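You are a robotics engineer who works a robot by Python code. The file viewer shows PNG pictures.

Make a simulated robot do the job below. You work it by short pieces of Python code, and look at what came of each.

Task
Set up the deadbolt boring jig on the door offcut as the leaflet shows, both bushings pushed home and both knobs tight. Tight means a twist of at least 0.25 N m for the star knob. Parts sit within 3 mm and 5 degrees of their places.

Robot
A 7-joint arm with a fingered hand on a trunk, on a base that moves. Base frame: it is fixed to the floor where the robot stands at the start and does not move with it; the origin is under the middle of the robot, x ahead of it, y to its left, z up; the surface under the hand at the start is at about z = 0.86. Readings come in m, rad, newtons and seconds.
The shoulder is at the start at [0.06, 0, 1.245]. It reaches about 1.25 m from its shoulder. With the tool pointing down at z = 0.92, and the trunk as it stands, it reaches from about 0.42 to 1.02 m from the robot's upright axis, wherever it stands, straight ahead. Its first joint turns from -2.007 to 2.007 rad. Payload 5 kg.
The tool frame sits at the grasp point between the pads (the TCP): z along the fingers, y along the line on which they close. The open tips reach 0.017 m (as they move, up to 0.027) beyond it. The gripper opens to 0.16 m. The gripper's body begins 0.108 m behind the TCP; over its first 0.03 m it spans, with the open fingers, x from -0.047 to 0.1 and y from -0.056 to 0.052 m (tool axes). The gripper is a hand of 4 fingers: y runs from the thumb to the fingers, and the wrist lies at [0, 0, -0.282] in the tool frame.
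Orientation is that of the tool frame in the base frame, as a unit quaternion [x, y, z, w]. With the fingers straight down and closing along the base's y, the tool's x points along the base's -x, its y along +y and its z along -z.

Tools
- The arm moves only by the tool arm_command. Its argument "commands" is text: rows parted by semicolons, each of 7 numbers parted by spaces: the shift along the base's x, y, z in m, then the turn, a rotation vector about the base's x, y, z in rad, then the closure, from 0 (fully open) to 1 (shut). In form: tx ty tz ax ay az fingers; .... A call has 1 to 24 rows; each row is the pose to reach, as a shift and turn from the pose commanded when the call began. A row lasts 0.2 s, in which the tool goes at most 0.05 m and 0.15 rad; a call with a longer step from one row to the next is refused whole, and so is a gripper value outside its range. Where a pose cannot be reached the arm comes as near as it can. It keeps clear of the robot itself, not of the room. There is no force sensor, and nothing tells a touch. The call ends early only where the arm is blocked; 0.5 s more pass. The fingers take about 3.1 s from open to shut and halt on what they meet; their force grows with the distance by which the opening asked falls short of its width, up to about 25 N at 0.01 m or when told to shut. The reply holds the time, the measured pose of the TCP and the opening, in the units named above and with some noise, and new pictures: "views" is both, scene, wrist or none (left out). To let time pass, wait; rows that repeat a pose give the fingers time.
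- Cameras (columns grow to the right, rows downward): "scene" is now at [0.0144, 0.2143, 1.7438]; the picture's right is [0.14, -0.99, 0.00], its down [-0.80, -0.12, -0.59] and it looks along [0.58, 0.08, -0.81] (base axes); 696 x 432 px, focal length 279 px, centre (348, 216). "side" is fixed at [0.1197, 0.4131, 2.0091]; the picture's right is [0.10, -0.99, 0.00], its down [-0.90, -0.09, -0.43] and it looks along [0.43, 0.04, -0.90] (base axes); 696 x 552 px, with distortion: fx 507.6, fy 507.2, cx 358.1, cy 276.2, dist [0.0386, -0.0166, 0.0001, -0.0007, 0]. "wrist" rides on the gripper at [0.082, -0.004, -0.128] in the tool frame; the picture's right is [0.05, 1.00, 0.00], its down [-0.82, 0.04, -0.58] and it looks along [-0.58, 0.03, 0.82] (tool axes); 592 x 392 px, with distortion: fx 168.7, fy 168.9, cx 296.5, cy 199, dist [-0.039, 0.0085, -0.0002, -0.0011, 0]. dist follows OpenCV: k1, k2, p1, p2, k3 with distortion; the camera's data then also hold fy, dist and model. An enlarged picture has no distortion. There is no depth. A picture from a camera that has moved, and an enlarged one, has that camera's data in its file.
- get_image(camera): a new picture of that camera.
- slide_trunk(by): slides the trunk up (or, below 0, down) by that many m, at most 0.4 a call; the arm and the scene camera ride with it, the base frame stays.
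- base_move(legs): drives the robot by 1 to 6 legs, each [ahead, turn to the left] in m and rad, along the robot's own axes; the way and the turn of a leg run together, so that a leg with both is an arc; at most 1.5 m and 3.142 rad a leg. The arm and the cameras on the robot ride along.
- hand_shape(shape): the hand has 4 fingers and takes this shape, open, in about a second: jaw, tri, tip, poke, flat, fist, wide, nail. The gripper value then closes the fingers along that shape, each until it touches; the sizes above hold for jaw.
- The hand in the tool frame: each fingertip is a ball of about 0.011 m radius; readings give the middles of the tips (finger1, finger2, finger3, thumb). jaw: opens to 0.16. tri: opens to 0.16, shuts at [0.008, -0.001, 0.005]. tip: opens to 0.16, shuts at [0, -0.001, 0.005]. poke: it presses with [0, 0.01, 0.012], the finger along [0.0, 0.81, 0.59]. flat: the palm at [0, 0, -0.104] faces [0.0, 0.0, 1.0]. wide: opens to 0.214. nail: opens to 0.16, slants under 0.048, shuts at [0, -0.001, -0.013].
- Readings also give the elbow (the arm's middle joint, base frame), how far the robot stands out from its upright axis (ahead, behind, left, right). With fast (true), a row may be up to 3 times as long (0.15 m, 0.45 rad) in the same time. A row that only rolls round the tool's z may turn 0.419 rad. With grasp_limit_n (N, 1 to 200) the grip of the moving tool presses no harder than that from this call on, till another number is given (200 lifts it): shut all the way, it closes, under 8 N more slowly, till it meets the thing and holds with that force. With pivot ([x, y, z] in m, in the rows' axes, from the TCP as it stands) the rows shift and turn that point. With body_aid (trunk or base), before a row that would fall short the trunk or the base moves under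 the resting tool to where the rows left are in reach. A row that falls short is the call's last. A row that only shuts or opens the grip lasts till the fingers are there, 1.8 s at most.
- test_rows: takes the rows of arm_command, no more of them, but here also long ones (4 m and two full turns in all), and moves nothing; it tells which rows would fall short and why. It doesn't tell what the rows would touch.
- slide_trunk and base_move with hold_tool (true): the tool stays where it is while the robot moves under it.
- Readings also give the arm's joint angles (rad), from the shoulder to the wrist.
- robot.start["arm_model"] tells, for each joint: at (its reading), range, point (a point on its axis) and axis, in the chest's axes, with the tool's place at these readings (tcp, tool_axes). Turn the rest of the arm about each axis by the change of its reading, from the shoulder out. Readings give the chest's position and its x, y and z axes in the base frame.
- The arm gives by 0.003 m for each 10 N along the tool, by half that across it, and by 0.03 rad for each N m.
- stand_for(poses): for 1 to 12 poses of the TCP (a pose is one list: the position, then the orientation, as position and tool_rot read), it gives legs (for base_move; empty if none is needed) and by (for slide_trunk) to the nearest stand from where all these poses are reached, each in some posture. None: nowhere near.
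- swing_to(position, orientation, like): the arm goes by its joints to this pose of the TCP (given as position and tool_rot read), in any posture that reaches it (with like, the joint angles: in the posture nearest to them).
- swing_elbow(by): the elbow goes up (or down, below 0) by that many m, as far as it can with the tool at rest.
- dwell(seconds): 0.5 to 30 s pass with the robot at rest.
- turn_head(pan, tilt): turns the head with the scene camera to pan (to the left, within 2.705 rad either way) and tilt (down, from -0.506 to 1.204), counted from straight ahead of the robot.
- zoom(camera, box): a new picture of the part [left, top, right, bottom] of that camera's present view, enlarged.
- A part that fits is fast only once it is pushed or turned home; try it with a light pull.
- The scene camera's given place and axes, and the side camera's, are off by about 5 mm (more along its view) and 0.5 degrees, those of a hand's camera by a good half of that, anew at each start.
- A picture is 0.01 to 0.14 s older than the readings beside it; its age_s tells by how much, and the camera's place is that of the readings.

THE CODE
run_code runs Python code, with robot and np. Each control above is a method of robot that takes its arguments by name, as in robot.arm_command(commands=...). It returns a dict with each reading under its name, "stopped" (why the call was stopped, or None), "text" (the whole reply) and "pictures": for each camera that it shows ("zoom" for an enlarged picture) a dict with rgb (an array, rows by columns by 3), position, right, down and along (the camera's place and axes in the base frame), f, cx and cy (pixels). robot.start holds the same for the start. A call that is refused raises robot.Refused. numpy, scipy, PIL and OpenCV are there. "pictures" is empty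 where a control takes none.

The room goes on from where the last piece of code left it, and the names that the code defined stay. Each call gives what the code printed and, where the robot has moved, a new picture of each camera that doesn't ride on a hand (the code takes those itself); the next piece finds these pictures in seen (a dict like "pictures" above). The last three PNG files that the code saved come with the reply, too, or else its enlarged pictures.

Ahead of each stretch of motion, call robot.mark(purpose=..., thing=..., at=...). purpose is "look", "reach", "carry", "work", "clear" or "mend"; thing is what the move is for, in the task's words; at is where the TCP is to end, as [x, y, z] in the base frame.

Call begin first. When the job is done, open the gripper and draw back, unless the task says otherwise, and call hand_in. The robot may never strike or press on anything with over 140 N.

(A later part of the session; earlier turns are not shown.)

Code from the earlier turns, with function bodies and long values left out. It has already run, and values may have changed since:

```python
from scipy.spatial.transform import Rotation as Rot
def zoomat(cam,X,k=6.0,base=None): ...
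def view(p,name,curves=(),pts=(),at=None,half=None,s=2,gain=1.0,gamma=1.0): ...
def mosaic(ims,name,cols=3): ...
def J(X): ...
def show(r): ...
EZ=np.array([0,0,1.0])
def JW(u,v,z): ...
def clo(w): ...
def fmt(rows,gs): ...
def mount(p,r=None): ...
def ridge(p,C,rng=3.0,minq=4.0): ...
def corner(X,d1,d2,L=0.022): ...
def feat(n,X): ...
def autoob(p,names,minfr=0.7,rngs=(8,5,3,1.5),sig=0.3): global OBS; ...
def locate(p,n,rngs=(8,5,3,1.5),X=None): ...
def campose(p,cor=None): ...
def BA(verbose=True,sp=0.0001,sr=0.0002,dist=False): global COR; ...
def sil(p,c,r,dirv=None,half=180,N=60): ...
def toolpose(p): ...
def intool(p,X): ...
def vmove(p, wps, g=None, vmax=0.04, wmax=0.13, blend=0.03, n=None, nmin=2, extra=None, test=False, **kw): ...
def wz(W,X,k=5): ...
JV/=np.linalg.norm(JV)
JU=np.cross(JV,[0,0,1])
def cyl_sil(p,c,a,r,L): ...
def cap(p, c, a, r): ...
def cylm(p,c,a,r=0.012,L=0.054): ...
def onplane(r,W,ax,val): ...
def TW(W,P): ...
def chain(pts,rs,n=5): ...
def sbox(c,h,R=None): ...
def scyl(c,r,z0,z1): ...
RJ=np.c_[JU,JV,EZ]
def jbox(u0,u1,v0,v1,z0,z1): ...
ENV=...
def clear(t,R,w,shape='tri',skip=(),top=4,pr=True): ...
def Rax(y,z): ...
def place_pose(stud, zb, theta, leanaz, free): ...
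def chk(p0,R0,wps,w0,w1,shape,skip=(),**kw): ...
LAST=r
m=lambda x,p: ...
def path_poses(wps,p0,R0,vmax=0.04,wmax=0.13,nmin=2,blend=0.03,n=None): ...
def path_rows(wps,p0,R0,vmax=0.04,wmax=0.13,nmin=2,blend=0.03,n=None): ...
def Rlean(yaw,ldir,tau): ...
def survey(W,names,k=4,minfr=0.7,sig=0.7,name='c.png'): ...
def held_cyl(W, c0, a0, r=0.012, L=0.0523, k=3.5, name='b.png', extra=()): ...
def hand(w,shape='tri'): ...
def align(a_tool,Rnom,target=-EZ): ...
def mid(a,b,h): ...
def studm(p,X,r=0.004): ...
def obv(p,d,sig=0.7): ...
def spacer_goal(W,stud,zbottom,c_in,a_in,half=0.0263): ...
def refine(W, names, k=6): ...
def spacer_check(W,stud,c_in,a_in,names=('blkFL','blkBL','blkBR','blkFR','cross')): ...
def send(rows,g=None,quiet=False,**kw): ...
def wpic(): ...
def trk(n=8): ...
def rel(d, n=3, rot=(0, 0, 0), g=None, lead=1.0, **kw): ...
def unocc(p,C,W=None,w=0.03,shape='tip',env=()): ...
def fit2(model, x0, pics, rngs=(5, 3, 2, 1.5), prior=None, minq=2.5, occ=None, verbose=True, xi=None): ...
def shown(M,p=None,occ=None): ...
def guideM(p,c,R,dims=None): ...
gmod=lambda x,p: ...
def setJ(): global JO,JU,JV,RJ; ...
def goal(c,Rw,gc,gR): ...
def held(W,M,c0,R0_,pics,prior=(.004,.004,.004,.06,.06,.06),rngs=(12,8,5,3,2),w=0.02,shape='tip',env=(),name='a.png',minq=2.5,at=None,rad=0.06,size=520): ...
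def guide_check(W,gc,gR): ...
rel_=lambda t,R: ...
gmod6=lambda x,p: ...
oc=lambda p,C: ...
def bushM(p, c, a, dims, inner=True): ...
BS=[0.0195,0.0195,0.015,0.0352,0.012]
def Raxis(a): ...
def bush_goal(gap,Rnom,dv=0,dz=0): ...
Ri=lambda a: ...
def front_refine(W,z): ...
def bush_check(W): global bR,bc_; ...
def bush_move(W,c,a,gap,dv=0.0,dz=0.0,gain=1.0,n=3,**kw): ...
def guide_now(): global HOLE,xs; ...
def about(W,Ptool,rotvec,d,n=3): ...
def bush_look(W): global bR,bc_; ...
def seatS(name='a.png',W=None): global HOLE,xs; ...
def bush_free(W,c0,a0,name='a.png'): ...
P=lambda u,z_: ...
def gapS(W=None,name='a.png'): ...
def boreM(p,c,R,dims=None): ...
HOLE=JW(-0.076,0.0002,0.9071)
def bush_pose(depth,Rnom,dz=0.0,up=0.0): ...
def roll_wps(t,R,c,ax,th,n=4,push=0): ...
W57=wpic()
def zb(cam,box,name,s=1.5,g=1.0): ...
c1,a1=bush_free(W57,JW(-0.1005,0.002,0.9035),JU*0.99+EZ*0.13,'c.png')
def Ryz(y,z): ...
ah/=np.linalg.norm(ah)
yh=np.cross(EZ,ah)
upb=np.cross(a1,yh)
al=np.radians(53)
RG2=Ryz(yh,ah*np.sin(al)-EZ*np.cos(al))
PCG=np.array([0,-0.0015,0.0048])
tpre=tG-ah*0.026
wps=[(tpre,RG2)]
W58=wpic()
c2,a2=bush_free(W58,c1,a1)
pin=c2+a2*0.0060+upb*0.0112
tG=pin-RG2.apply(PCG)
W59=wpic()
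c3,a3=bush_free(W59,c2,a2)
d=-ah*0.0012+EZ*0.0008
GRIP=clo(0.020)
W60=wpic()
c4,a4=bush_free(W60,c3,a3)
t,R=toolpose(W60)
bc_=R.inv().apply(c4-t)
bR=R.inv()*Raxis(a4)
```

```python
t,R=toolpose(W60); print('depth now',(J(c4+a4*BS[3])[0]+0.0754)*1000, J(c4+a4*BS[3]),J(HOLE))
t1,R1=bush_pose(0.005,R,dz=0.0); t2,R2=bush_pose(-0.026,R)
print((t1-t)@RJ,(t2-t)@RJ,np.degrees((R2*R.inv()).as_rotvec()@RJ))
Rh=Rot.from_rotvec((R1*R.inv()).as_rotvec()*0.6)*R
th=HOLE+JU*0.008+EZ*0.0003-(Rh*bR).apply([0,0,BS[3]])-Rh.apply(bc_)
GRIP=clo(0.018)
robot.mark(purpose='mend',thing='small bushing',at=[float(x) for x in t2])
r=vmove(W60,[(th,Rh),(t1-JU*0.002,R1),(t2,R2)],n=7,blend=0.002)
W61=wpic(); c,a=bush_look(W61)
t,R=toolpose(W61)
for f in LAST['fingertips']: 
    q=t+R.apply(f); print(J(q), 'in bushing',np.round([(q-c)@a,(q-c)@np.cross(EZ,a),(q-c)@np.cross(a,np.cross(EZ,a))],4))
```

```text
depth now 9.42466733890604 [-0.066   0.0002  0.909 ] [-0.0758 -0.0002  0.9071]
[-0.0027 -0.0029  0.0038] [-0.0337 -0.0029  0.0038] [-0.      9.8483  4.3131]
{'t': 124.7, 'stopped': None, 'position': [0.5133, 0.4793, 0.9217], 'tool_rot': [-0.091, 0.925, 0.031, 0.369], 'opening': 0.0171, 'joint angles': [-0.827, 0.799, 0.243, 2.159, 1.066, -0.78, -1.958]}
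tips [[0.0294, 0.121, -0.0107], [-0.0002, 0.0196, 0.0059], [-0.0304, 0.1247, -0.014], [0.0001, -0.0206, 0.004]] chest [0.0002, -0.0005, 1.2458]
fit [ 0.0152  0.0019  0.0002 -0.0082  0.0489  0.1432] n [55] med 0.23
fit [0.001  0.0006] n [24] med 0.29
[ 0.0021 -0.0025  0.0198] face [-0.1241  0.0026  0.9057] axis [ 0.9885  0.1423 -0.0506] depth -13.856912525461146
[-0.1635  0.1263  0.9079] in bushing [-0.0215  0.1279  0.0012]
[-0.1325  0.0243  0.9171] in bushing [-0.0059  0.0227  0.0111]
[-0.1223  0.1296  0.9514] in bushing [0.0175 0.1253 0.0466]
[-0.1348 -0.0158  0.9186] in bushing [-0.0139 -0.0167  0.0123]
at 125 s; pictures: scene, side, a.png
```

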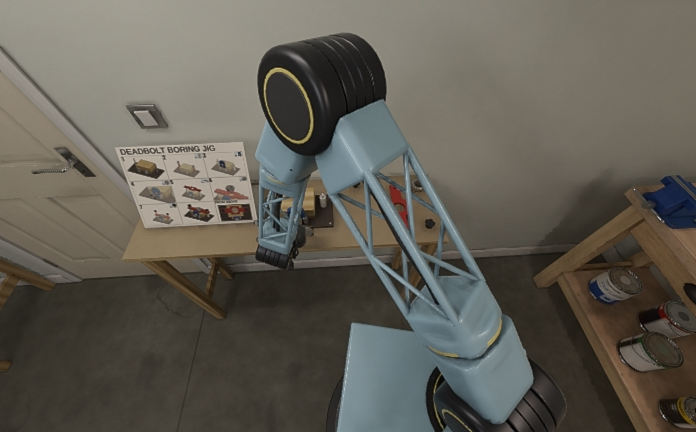

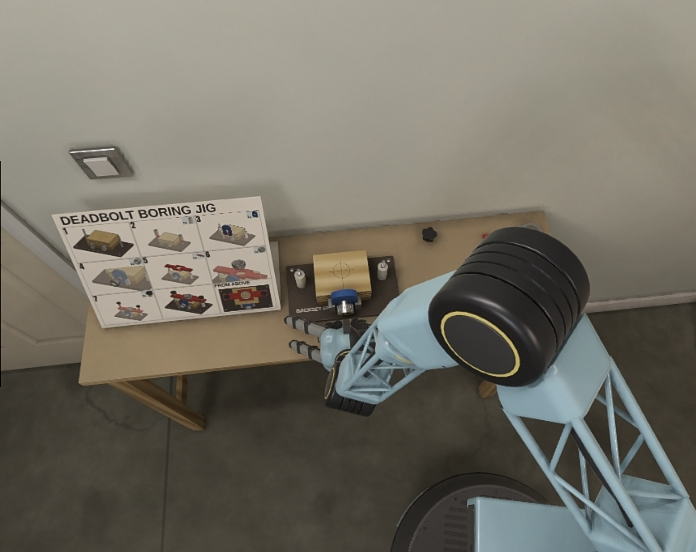

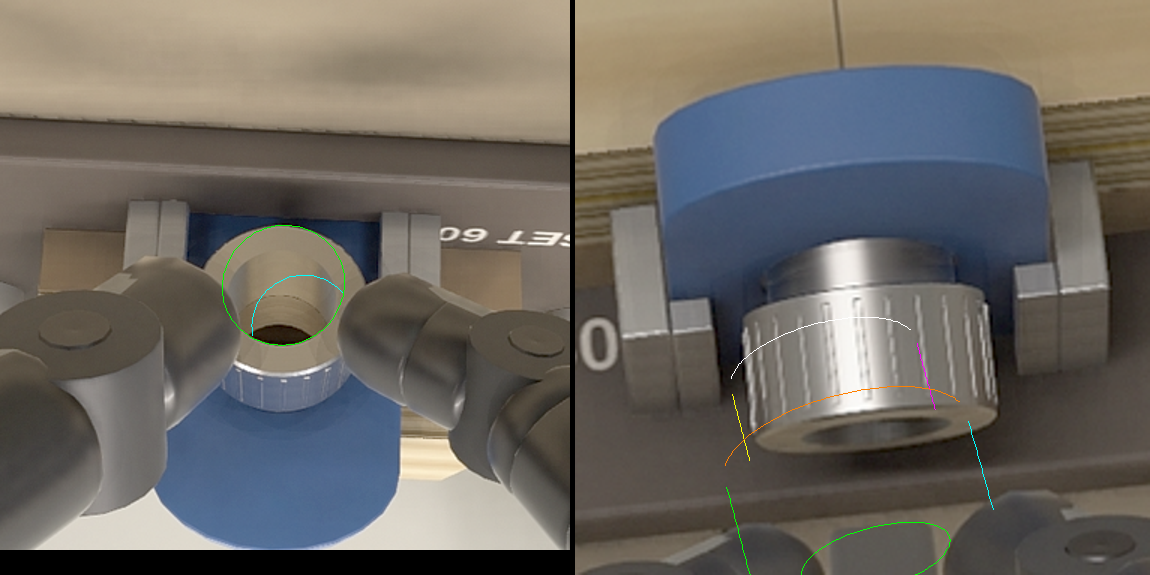

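```python
c1,a1=bush_free(W61,JW(-0.1015,-0.0008,0.901),JU*0.97+EZ*0.23+JV*0.03,'a.png')
c1,a1=bush_free(W61,c1,a1,'a.png')
print('tip',J(c1+a1*BS[3]),'droop',np.degrees(np.arcsin(a1[2])))
zs=zoomat('side',JW(-0.085,0,0.92),6); view(zs,'b.png',at=JW(-0.085,0,0.915),half=130,s=4,gamma=0.6)
```

```text
fit [-0.0006  0.0011  0.0005 -0.0024  0.0469 -0.0239] n [92, 216] med 0.49
face [-0.1018  0.0004  0.9015] axis [0.9826 0.0051 0.1855]
fit [-0.     -0.      0.0001 -0.0001  0.0008 -0.0003] n [90, 216] med 0.5
face [-0.1019  0.0004  0.9016] axis [0.9828 0.0048 0.1847]
tip [-0.0673  0.0006  0.9081] droop 10.644774736618423
at 125 s; pictures: a.png, b.png
```

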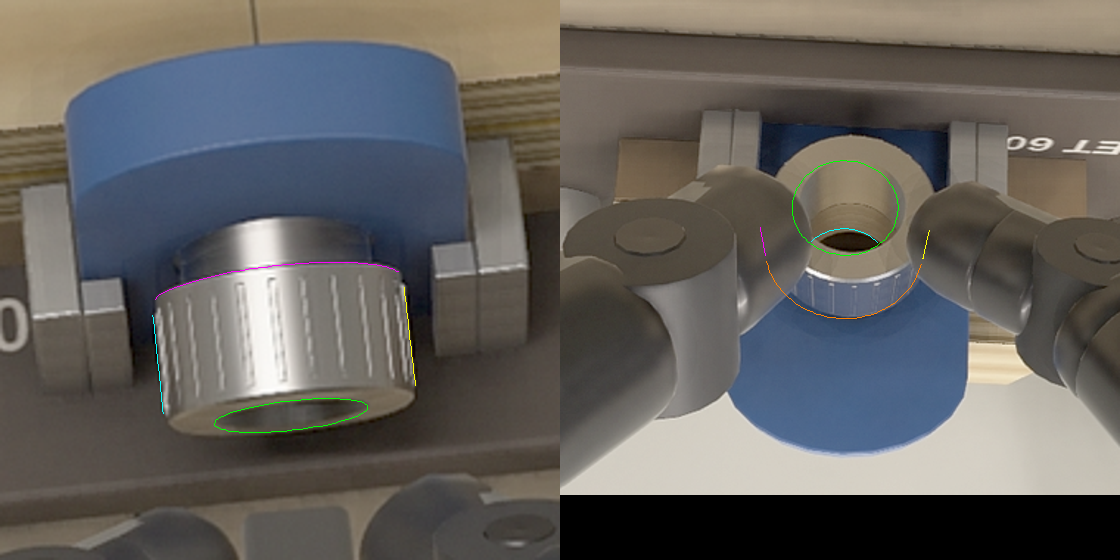

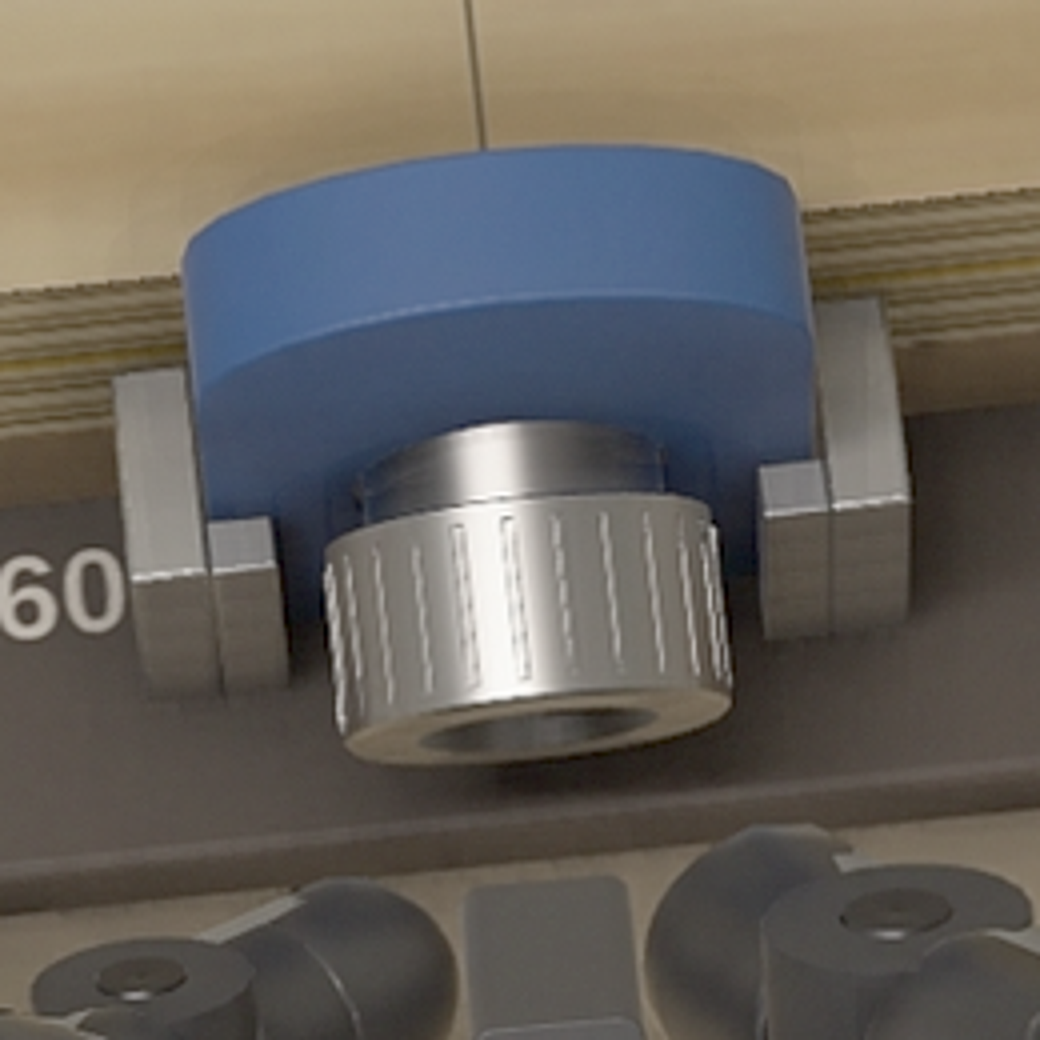

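```python
def bgrasp(c,a,roll=20,al=38,k=0.037,ins=0.0046):
    yh=np.cross(EZ,a); yh/=np.linalg.norm(yh); up=np.cross(a,yh); r_=np.radians(roll)
    p=yh*np.cos(r_)+up*np.sin(r_); n=-yh*np.sin(r_)+up*np.cos(r_); al=np.radians(al)
    Rg=Ryz(p+k*a,a*np.sin(al)-n*np.cos(al)); return c+a*ins-Rg.apply(PCG),Rg
def tips_in(W,c,a):
    t,R=toolpose(W); yh=np.cross(EZ,a); yh/=np.linalg.norm(yh); up=np.cross(a,yh); out=[]
    for f in (LAST['fingertips'][1],LAST['fingertips'][3]):
        q=t+R.apply(f); out.append(np.array([(q-c)@a,(q-c)@yh,(q-c)@up])); print(J(q),'in bushing',np.round(out[-1],4))
    print('mid',np.round((out[0]+out[1])/2,4))
a1=a1+EZ*0.015; a1/=np.linalg.norm(a1)
tG,RG2=bgrasp(c1,a1); clear(tG,RG2,0.05,'tip',top=6); clear(tG,RG2,0.036,'tip',top=6)
t,R=toolpose(W61); print((tG-t)@RJ,np.degrees((RG2*R.inv()).magnitude()))
wps=[(tG-JU*0.028+EZ*0.001,RG2),(tG-JU*0.006,RG2)]
rows=chk(t,R,wps,0.017,0.05,'tip',n=8,blend=0.008)
for i,r_ in enumerate(rows): print(i,np.round(J(t+r_[:3]+(Rot.from_rotvec(r_[3:])*R).apply(PCG)),4))
vmove(W61,wps,g=clo(0.05),n=8,blend=0.008,test=True)
```

```text
[(1.1, 'lipR', 'th'), (1.1, 'postR', 'th'), (6.2, 'plate', 'th'), (6.4, 'lipL', 'f2'), (6.4, 'postL', 'f2'), (7.9, 'guide', 'th')]
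[(1.3, 'lipR', 'th'), (1.9, 'postR', 'th'), (5.0, 'lipL', 'f2'), (5.1, 'postL', 'f2'), (7.8, 'guide', 'th'), (8.6, 'plate', 'th')]
[ 0.0361 -0.0042 -0.0154] 21.479926618553318
8 rows; least clearance [(6.7, 'plate', 'th', 7), (8.9, 'plate', 'th', 6), (19.6, 'plate', 'th', 5)]
0 [-0.1334  0.0031  0.9172]
1 [-0.1322  0.0027  0.915 ]
2 [-0.1305  0.0021  0.9122]
3 [-0.1288  0.0016  0.9093]
4 [-0.1271  0.001   0.9065]
5 [-0.1239  0.0005  0.9038]
6 [-0.1091  0.0004  0.9028]
7 [-0.1034  0.0004  0.9025]
8 every row is in reach
fingertips at the last pose, as now bent (base frame): [[0.488, 0.59, 0.934], [0.544, 0.501, 0.91], [0.527, 0.586, 0.98], [0.552, 0.464, 0.898]]
at 125 s; pictures: scene, side
```

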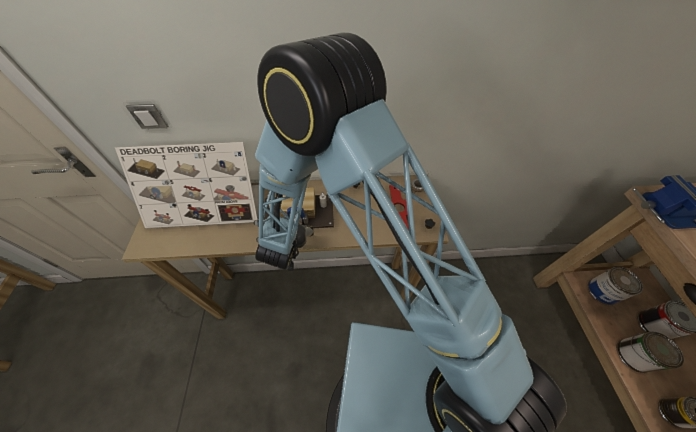

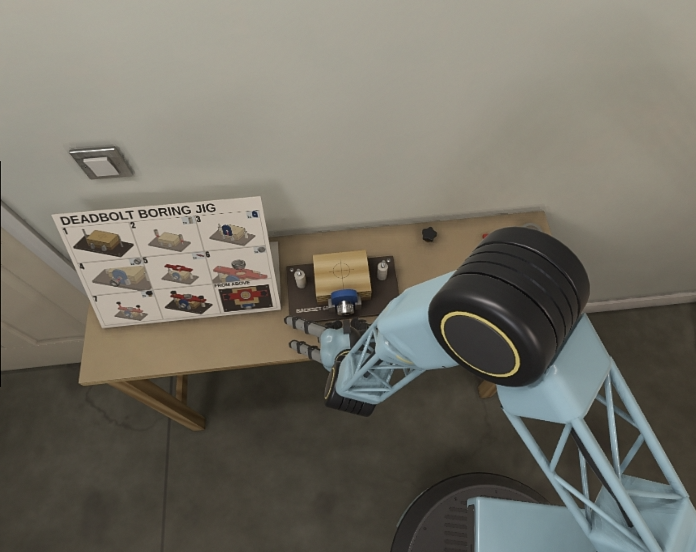

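```python
tG,RG2=bgrasp(c1,a1,roll=17,ins=0.0042)
wps=[(tG-JU*0.028+EZ*0.001,RG2),(tG-JU*0.006,RG2)]
robot.mark(purpose='mend',thing='small bushing',at=[float(x) for x in tG])
r=vmove(W61,wps,g=clo(0.05),n=8,blend=0.008)
W62=wpic(); c2,a2=bush_free(W62,c1,a1); tips_in(W62,c2,a2)
t,R=toolpose(W62); print('to go',(tG-t)@RJ)
```

```text
{'t': 126.8, 'stopped': None, 'position': [0.5438, 0.4826, 0.9064], 'tool_rot': [-0.048, 0.9, 0.181, 0.394], 'opening': 0.0498, 'joint angles': [-0.642, 0.89, 0.304, 2.22, 0.527, -0.949, -1.489]}
tips [[0.0297, 0.1242, -0.0144], [-0.0007, 0.0362, 0.0058], [-0.0298, 0.1244, -0.0146], [-0.0001, -0.0385, 0.0043]] chest [0.0003, -0.0004, 1.2458]
fit [ 0.0003 -0.0004  0.0005  0.0045 -0.0189 -0.0029] n [116, 197] med 0.28
face [-0.1017 -0.0001  0.9021] axis [0.9759 0.0019 0.2181]
[-0.1011  0.0344  0.9145] in bushing [0.0033 0.0344 0.0119]
[-0.1007 -0.0374  0.8936] in bushing [-0.001  -0.0373 -0.0086]
mid [ 0.0012 -0.0014  0.0017]
to go [ 0.0036  0.0022 -0.0013]
at 127 s; pictures: scene, side, a.png
```

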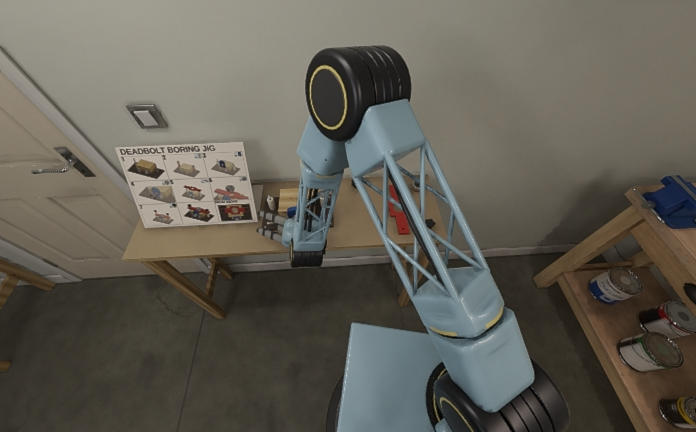

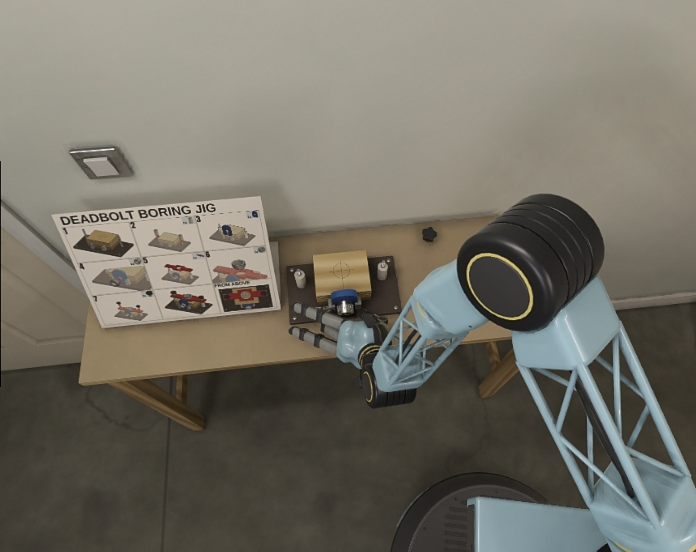

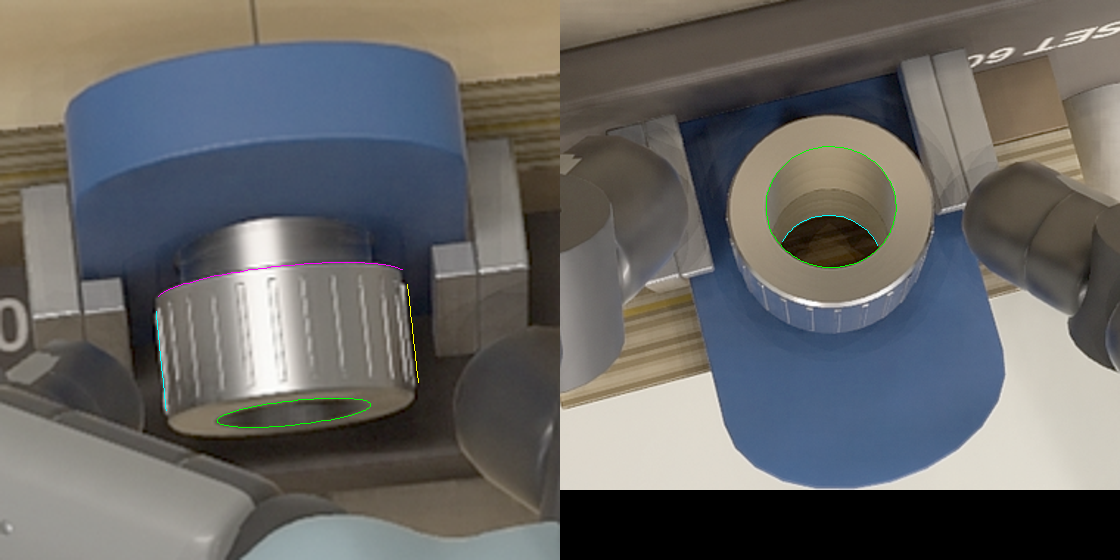

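```python
r=rel(JU*0.0037+JV*0.0010-EZ*0.0013,n=2,g=clo(0.046))
W63=wpic(); c3,a3=bush_free(W63,c2,a2); tips_in(W63,c3,a3)
```

```text
{'t': 127.7, 'stopped': None, 'position': [0.5469, 0.4843, 0.9062], 'tool_rot': [-0.048, 0.9, 0.181, 0.394], 'opening': 0.0453, 'joint angles': [-0.642, 0.892, 0.304, 2.215, 0.527, -0.944, -1.491]}
tips [[0.0298, 0.125, -0.015], [-0.0002, 0.0331, 0.0065], [-0.0298, 0.1204, -0.0105], [0.0001, -0.0362, 0.0048]] chest [0.0002, -0.0005, 1.2458]
fit [ 0.0005  0.0007 -0.0017 -0.0017  0.0022  0.0054] n [123, 186] med 0.22
face [-0.101   0.0005  0.9004] axis [0.9764 0.0074 0.2157]
[-0.0984  0.0328  0.9107] in bushing [0.005  0.0323 0.0094]
[-0.0981 -0.0338  0.8917] in bushing [ 0.0007 -0.0343 -0.0091]
mid [ 0.0028 -0.001   0.0002]
at 128 s; pictures: scene, side, a.png
```

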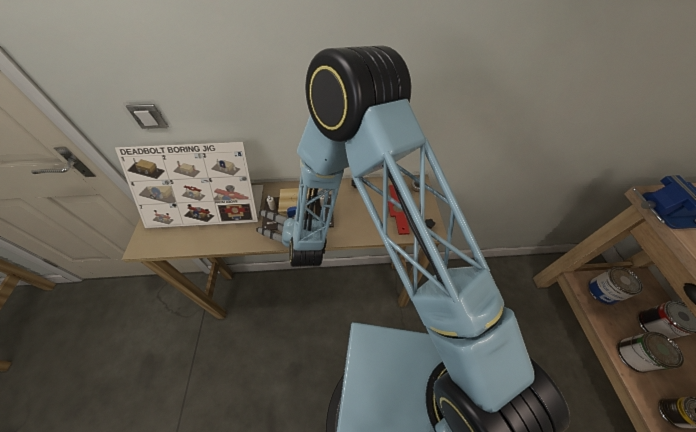

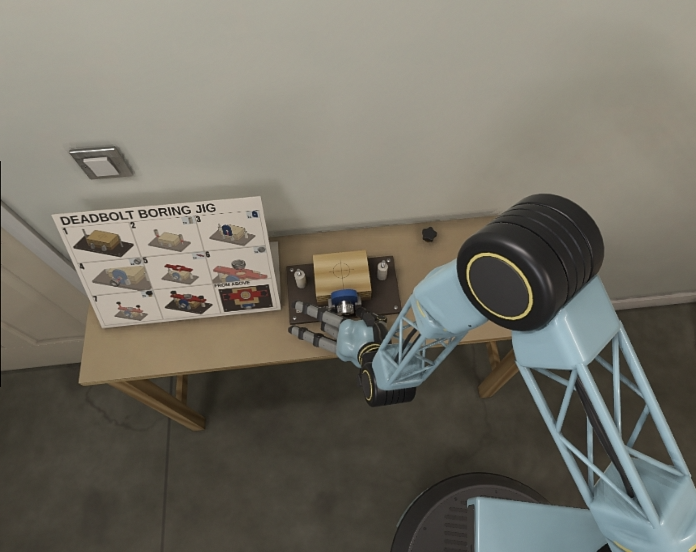

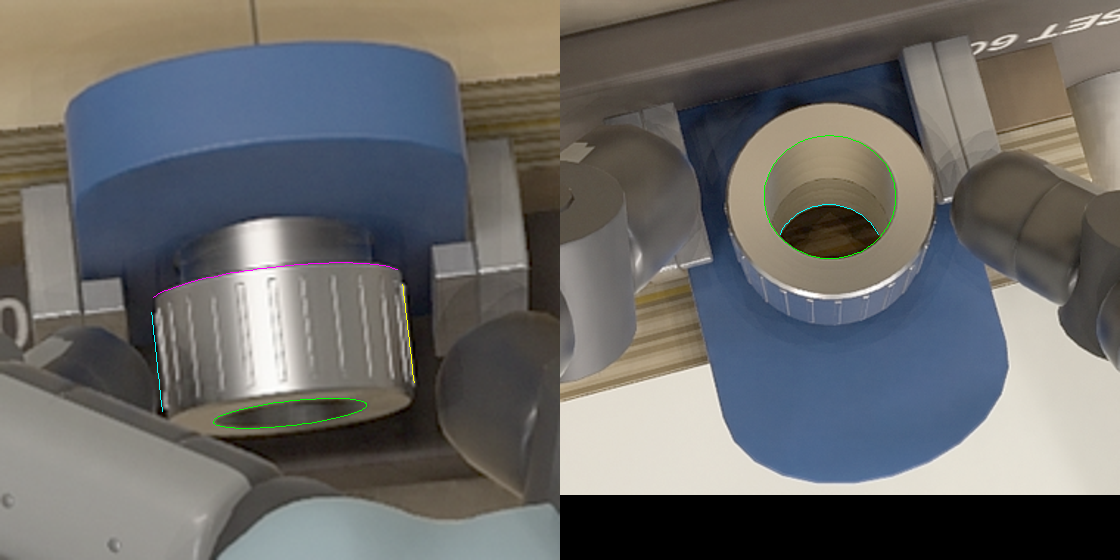

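```python
d=JU*0.0016-EZ*0.0003+JV*0.0002
GRIP=clo(0.024)
r=send([np.r_[d,0,0,0],np.r_[d,0,0,0]],[clo(0.0445),GRIP],grasp_limit_n=20)
W64=wpic(); c4,a4=bush_free(W64,c3,a3); tips_in(W64,c4,a4)
t,R=toolpose(W64); bc_=R.inv().apply(c4-t); bR=R.inv()*Raxis(a4); print(bc_)
```

```text
{'t': 129.3, 'stopped': None, 'position': [0.5485, 0.4851, 0.9047], 'tool_rot': [-0.047, 0.9, 0.181, 0.394], 'opening': 0.0365, 'joint angles': [-0.641, 0.894, 0.302, 2.211, 0.525, -0.942, -1.489]}
tips [[0.0306, 0.1068, -0.0025], [-0.0005, 0.0278, 0.0067], [-0.0298, 0.1071, -0.0016], [-0.0001, -0.0278, 0.0027]] chest [0.0001, -0.0005, 1.2458]
fit [-0.0002 -0.0012  0.0009 -0.0014  0.0136 -0.007 ] n [126, 160] med 0.2
face [-0.1014 -0.0006  0.9013] axis [0.9793 0.0002 0.2024]
[-0.097   0.0267  0.9086] in bushing [0.0058 0.0273 0.0063]
[-0.0989 -0.0273  0.8949] in bushing [ 0.0012 -0.0267 -0.0068]
mid [ 0.0035  0.0003 -0.0002]
[ 0.0023 -0.0004  0.0023]
at 129 s; pictures: scene, side, a.png
```

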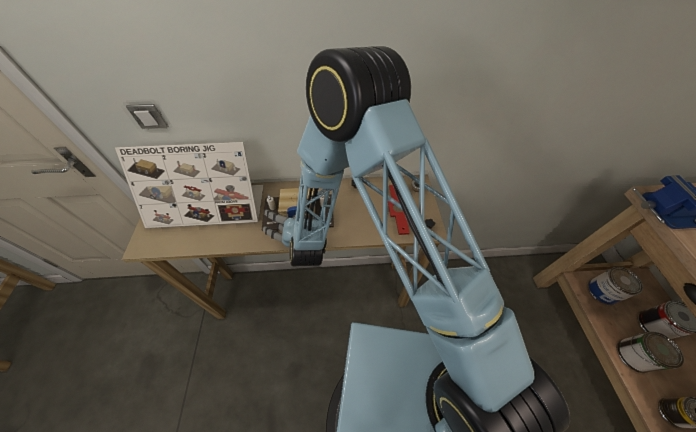

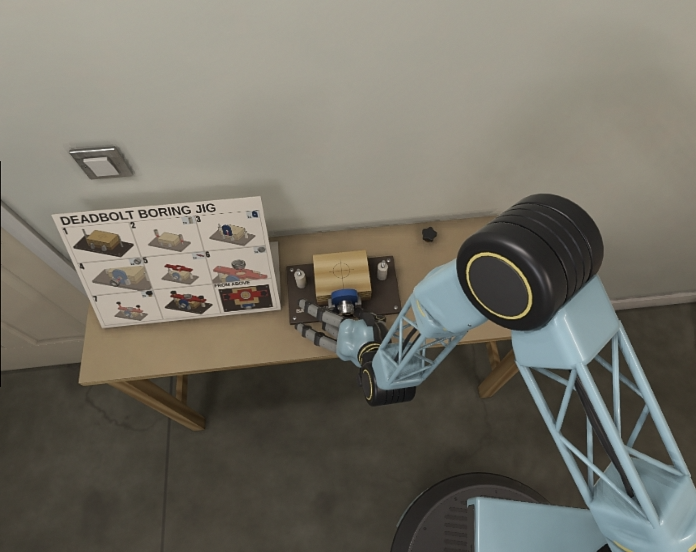

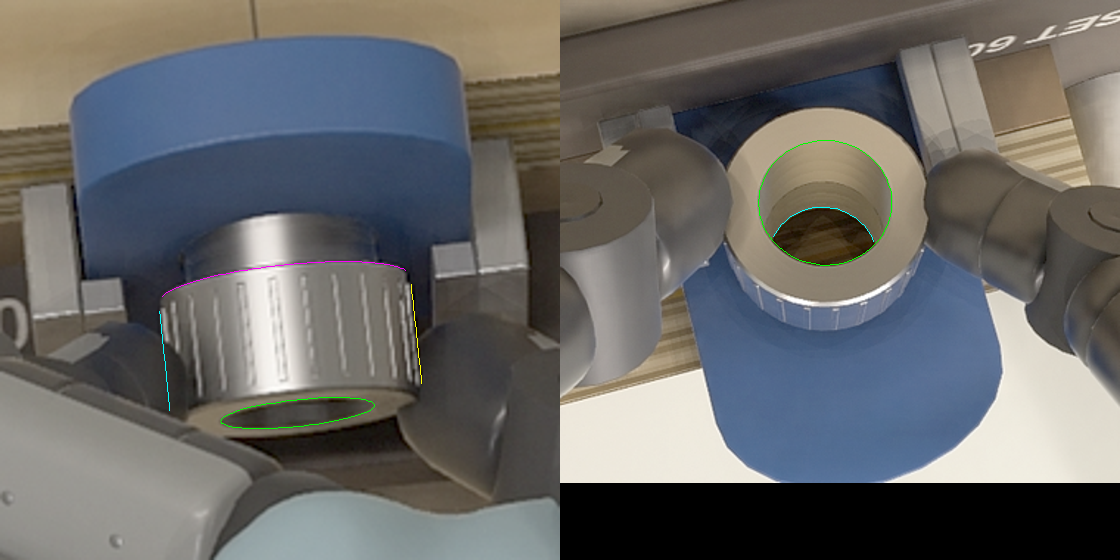

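```python
t,R=toolpose(W64)
tip=c4+a4*BS[3]; print('tip',J(tip))
Rl=align(bR.apply([0,0,1]),R,JU); Rl=Rot.from_rotvec(JU*np.radians(6))*Rl
tl=JW(J(tip)[0]-0.0003,-0.0005,0.9071)-JU*BS[3]-Rl.apply(bc_)
print((tl-t)@RJ,np.degrees((Rl*R.inv()).as_rotvec()@RJ))
r=vmove(W64,[(tl,Rl)],n=4)
W65=wpic(); c,a=bush_look(W65); tips_in(W65,c,a)
```

```text
tip [-0.067  -0.0006  0.9084]
[-0.0004 -0.0002  0.0057] [ 5.9792 11.6701  0.5985]
{'t': 130.6, 'stopped': None, 'position': [0.5486, 0.4837, 0.9099], 'tool_rot': [-0.021, 0.932, 0.214, 0.293], 'opening': 0.035, 'joint angles': [-0.506, 0.829, 0.365, 2.197, 0.438, -0.667, -1.421]}
tips [[0.0296, 0.0932, 0.0046], [0.0006, 0.0276, 0.0067], [-0.0301, 0.0931, 0.0051], [-0.0001, -0.0278, 0.0027]] chest [0.0004, -0.0005, 1.2458]
fit [-0.0014 -0.0005  0.0003 -0.0056  0.0328  0.0059] n [128] med 0.07
fit [-0.0016 -0.0011] n [14] med 0.15
[ 0.0032 -0.0005  0.0011] face [-0.1052 -0.0013  0.9088] axis [ 0.9995  0.0092 -0.0308] depth 5.427699257890717
[-0.0972  0.0267  0.917 ] in bushing [0.0079 0.0279 0.0084]
[-0.1008 -0.0257  0.8989] in bushing [ 0.0045 -0.0245 -0.0098]
mid [ 0.0062  0.0017 -0.0007]
at 131 s; pictures: scene, side, a.png
```

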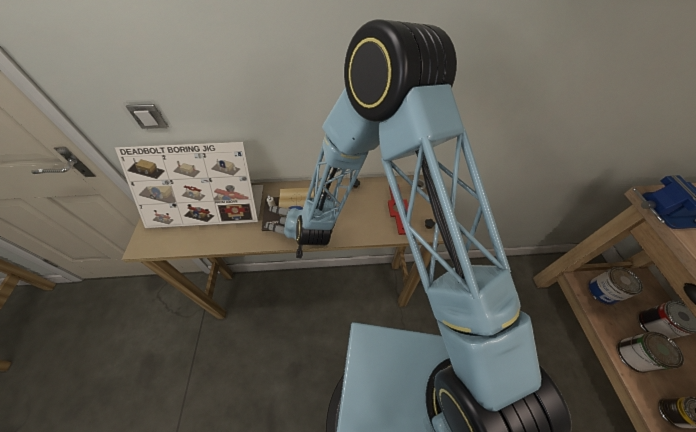

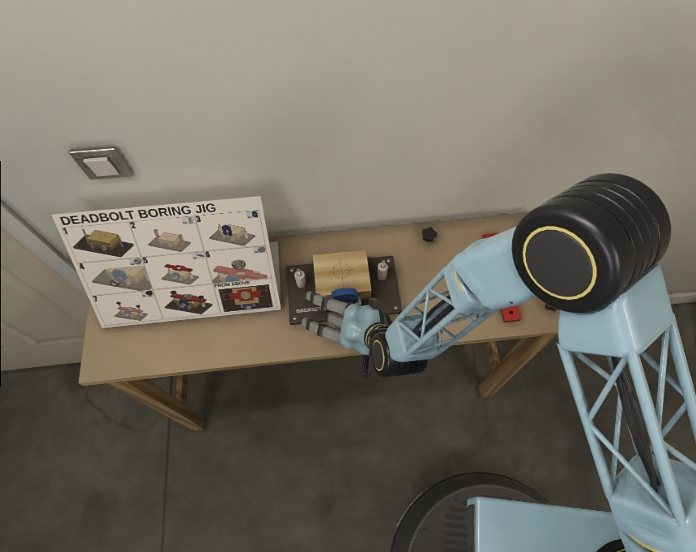

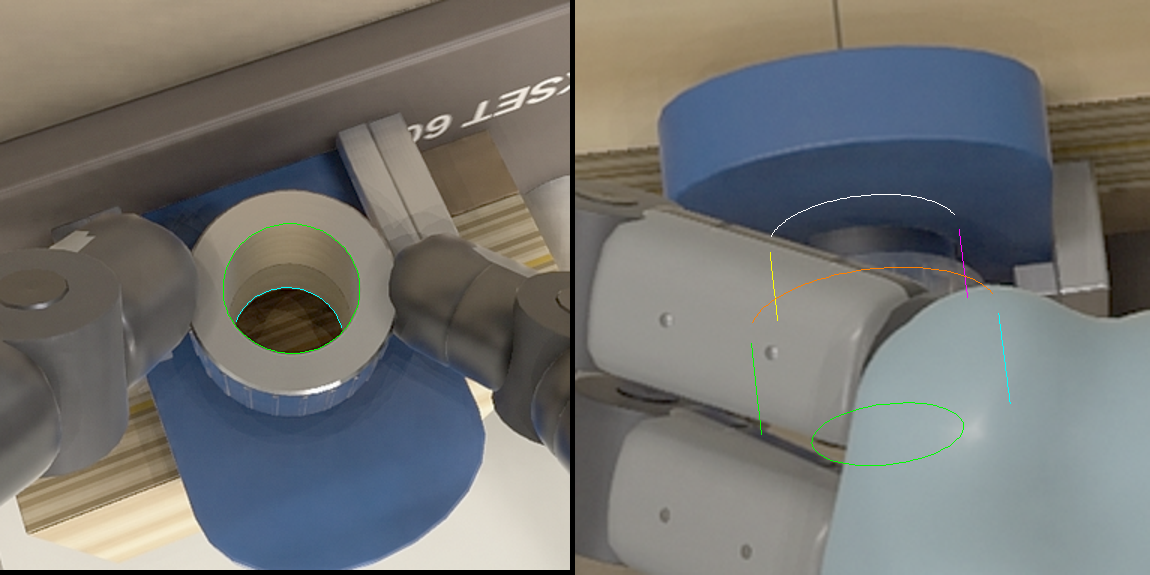

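```python
def bush_w(W,name='a.png',ref=True):
    global bc_,bR
    t,R=toolpose(W); z=wz(W,t+R.apply(bc_),3.0)
    bc_,bR,c,Rw=held(W,boreM,bc_,bR,[z],rngs=(12,8,5,3,2),w=0.04,name=None)
    M=front_refine(W,z) if ref else []
    t,R=toolpose(W); c=t+R.apply(bc_); Rw=R*bR; a=Rw.apply([0,0,1])
    print('bc_',bc_,'face',J(c),'axis',a@RJ,'tip - hole mm',((c+a*BS[3]-HOLE)@RJ)*1000)
    zs=zoomat('side',JW(-0.085,0,0.92),6)
    mosaic([view(z,None,shown(boreM(z,c,Rw))+shown(M),at=c,half=(190,190),s=1.8,gamma=0.6),view(zs,None,shown(bushM(zs,c,a,BS)),at=JW(-0.095,0,0.92),half=140,s=2.4,gamma=0.6)],name,2)
    return c,a
r=rel(-JU*0.032-EZ*0.0005,n=4)
W66=wpic(); c,a=bush_w(W66); tips_in(W66,c,a)
```

```text
{'t': 132.0, 'stopped': None, 'position': [0.5175, 0.4775, 0.9109], 'tool_rot': [-0.021, 0.932, 0.215, 0.292], 'opening': 0.033, 'joint angles': [-0.515, 0.826, 0.393, 2.257, 0.456, -0.73, -1.41]}
tips [[0.0302, 0.0955, 0.005], [0.0006, 0.0276, 0.0067], [-0.03, 0.0927, 0.0056], [-0.0001, -0.0278, 0.0027]] chest [0.0005, 0.0001, 1.2468]
fit [ 0.0002 -0.0001 -0.0003 -0.0039  0.0352  0.0048] n [128] med 0.05
stop [-0.02  0.02  0.47  0.04 -0.13 -0.64] 152 0.33
bc_ [ 0.0032 -0.0008  0.0014] face [-0.1338  0.0001  0.9083] axis [ 0.9976  0.0111 -0.0681] tip - hole mm [-22.9701   0.7451  -1.1697]
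[-0.1276  0.0271  0.9167] in bushing [0.006  0.0269 0.0089]
[-0.1313 -0.0253  0.8987] in bushing [ 0.0029 -0.0254 -0.0094]
mid [ 0.0044  0.0008 -0.0003]
at 132 s; pictures: scene, side, a.png
```

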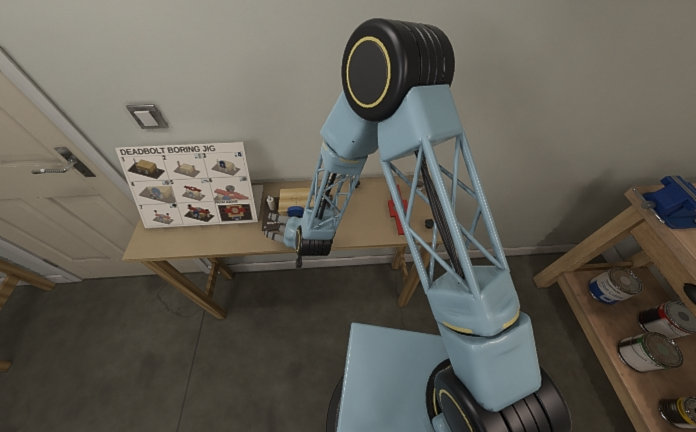

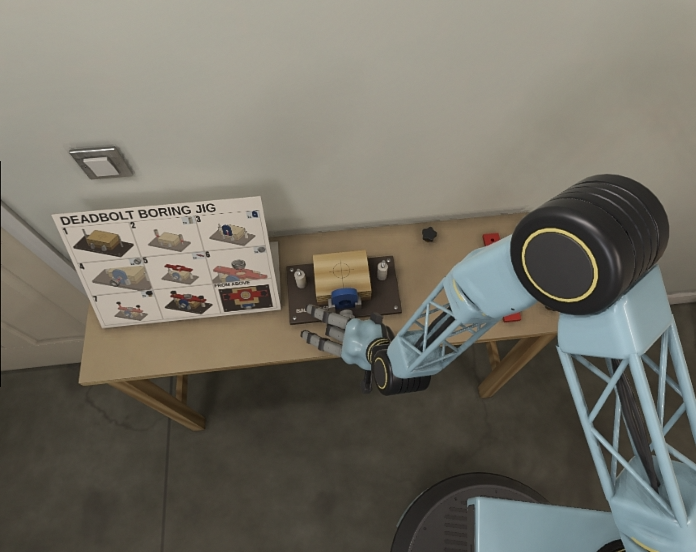

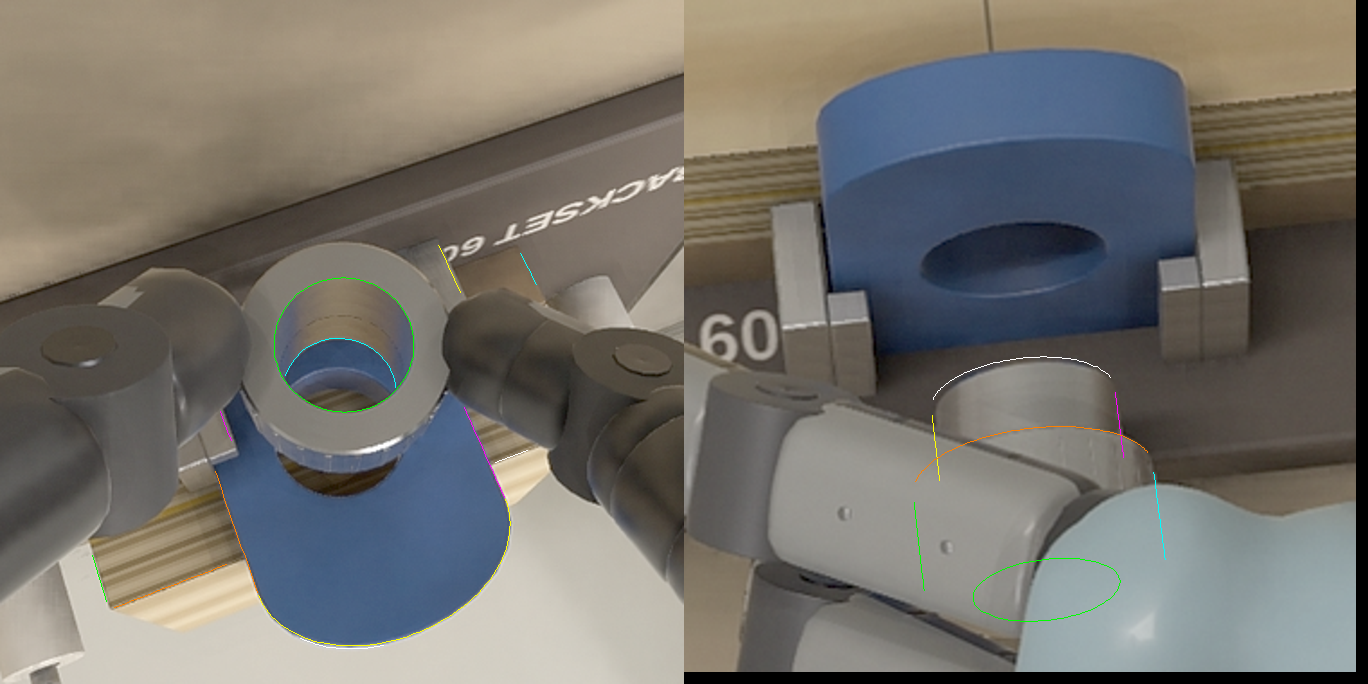

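```python
t,R=toolpose(W66)
Rl=align(bR.apply([0,0,1]),R,JU)
for add in (8,18,26,32):
    Rq=Rot.from_rotvec(JU*np.radians(add))*Rl
    tq,Rq=bush_pose(0.0152,Rq)
    print(add,[np.round(J(tq+Rq.apply(LAST['fingertips'][i])),4) for i in (1,3)], 'z',np.round(Rq.apply([0,0,1])@RJ,2))
    o=clear(tq,Rq,0.031,'tip',top=6); o=clear(tq,Rq,0.044,'tip',top=6)
    vmove(W66,[(tq,Rq)],test=True)
for k in ('lipR','postR'):
    f=ENV[k]; print(k,[np.round(v,4) for v in np.arange(-0.045,-0.015,0.001) if f(JW(-0.080,v,0.89)[None])[0]<0])
```

```text
8 [array([-0.0898,  0.0252,  0.9196]), array([-0.0929, -0.0241,  0.8942])] z [ 0.66  0.37 -0.65]
[(-3.4, 'lipR', 'th'), (-0.8, 'postR', 'th'), (2.1, 'guide', 'f2'), (3.1, 'guide', 'th'), (4.9, 'lipL', 'f2'), (6.5, 'postL', 'f2')]
[(-3.3, 'lipR', 'th'), (-3.2, 'postR', 'th'), (2.0, 'guide', 'f2'), (3.2, 'guide', 'th'), (5.4, 'plate', 'th'), (7.9, 'lipL', 'f2')]
3 every row is in reach
fingertips at the last pose, as now bent (base frame): [[0.518, 0.572, 0.939], [0.554, 0.51, 0.92], [0.566, 0.56, 0.972], [0.561, 0.462, 0.894]]
18 [array([-0.0898,  0.0226,  0.9238]), array([-0.0929, -0.0215,  0.8903])] z [ 0.66  0.48 -0.57]
[(-2.8, 'lipR', 'th'), (0.7, 'postR', 'th'), (2.1, 'guide', 'f2'), (3.1, 'guide', 'th'), (4.8, 'plate', 'th'), (8.8, 'lipL', 'f2')]
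[(-3.3, 'lipR', 'th'), (-1.9, 'postR', 'th'), (0.6, 'plate', 'th'), (2.0, 'guide', 'f2'), (3.2, 'guide', 'th'), (12.5, 'lipL', 'f2')]
5 every row is in reach
fingertips at the last pose, as now bent (base frame): [[0.519, 0.565, 0.955], [0.554, 0.507, 0.924], [0.569, 0.548, 0.983], [0.561, 0.465, 0.89]]
26 [array([-0.0898,  0.0201,  0.9268]), array([-0.0929, -0.019 ,  0.8875])] z [ 0.66  0.56 -0.5 ]
[(-1.6, 'lipR', 'th'), (2.1, 'guide', 'f2'), (2.1, 'postR', 'th'), (2.2, 'plate', 'th'), (3.1, 'guide', 'th'), (11.8, 'lipL', 'f2')]
[(-3.2, 'lipR', 'th'), (-2.7, 'plate', 'th'), (0.1, 'postR', 'th'), (2.0, 'guide', 'f2'), (3.2, 'guide', 'th'), (9.3, 'table', 'th')]
6 every row is in reach
fingertips at the last pose, as now bent (base frame): [[0.521, 0.558, 0.966], [0.555, 0.505, 0.927], [0.571, 0.537, 0.991], [0.56, 0.467, 0.887]]
32 [array([-0.0898,  0.0179,  0.9289]), array([-0.0929, -0.0168,  0.8856])] z [ 0.66  0.61 -0.44]
[(-0.2, 'lipR', 'th'), (0.1, 'plate', 'th'), (2.1, 'guide', 'f2'), (3.1, 'guide', 'th'), (3.3, 'postR', 'th'), (6.4, 'table', 'th')]
[(-4.9, 'plate', 'th'), (-2.3, 'lipR', 'th'), (1.4, 'postR', 'th'), (2.0, 'guide', 'f2'), (3.2, 'guide', 'th'), (5.2, 'table', 'th')]
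7 every row is in reach
fingertips at the last pose, as now bent (base frame): [[0.522, 0.551, 0.974], [0.555, 0.502, 0.929], [0.573, 0.528, 0.995], [0.559, 0.469, 0.885]]
lipR [np.float64(-0.038), np.float64(-0.037), np.float64(-0.036), np.float64(-0.035), np.float64(-0.034), np.float64(-0.033), np.float64(-0.032), np.float64(-0.031), np.float64(-0.03), np.float64(-0.029), np.float64(-0.028), np.float64(-0.027), np.float64(-0.026), np.float64(-0.025), np.float64(-0.024)]
postR [np.float64(-0.038), np.float64(-0.037), np.float64(-0.036), np.float64(-0.035), np.float64(-0.034), np.float64(-0.033), np.float64(-0.032), np.float64(-0.031)]
at 132 s; pictures: scene, side
```

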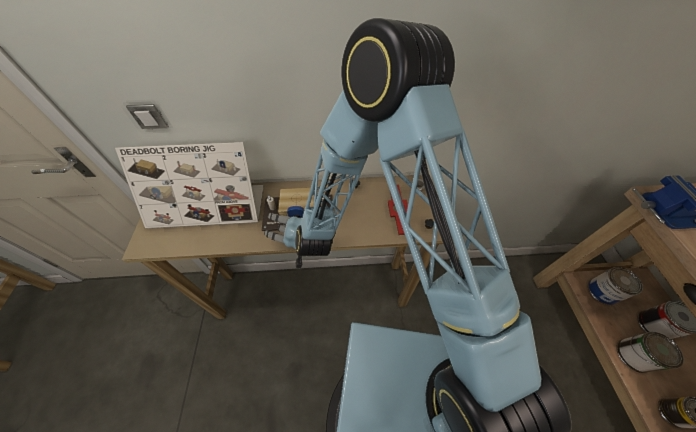

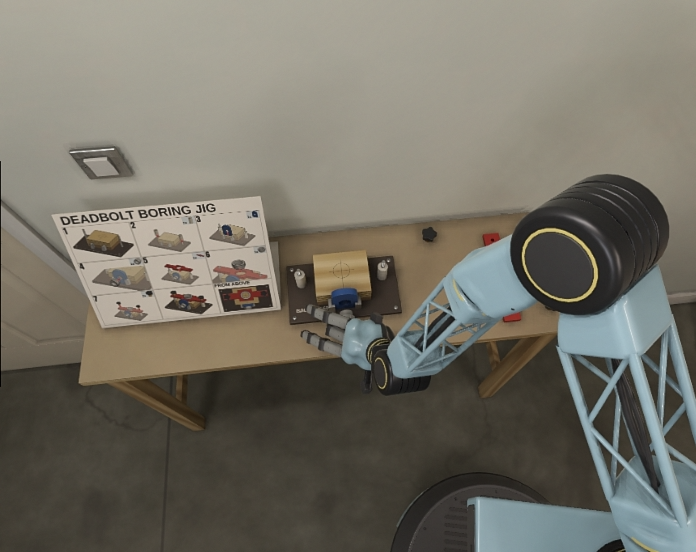

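```python
Rq=Rot.from_rotvec(JU*np.radians(22))*Rl
tq,Rq=bush_pose(-0.0045,Rq)
robot.mark(purpose='carry',thing='small bushing',at=[float(x) for x in tq+JU*0.0195])
wps=[(tq-JU*0.007,Rq),(tq,Rq)]
rows=chk(t,R,wps,0.033,0.033,'tip',n=7,blend=0.003)
r=vmove(W66,wps,n=7,blend=0.003)
W67=wpic(); c,a=bush_w(W67); tips_in(W67,c,a)
```

```text
7 rows; least clearance [(7.9, 'plate', 'th', 6), (12.2, 'plate', 'th', 5), (15.4, 'plate', 'th', 4)]
{'t': 133.8, 'stopped': None, 'position': [0.5349, 0.4793, 0.9081], 'tool_rot': [0.052, 0.876, 0.388, 0.283], 'opening': 0.0328, 'joint angles': [-0.244, 1.011, 0.522, 2.29, -0.035, -1.011, -1.1]}
tips [[0.0304, 0.094, 0.0055], [0.0006, 0.0276, 0.0067], [-0.03, 0.0927, 0.0056], [-0.0001, -0.0278, 0.0027]] chest [0.0005, -0.0002, 1.2468]
fit [ 0.0001  0.0001  0.     -0.0025  0.0128  0.0047] n [130] med 0.05
stop [ 0.58  0.3   1.23 -0.08 -0.14  0.27] 157 0.5
bc_ [ 0.0031 -0.0007  0.0015] face [-0.1151 -0.0014  0.906 ] axis [ 0.9999  0.0033 -0.0152] tip - hole mm [-4.1392 -1.0992 -1.5672]
[-0.1092  0.02    0.9244] in bushing [0.0057 0.0215 0.0185]
[-0.1124 -0.0215  0.8877] in bushing [ 0.0029 -0.0201 -0.0183]
mid [0.0043 0.0007 0.0001]
at 134 s; pictures: scene, side, a.png
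```

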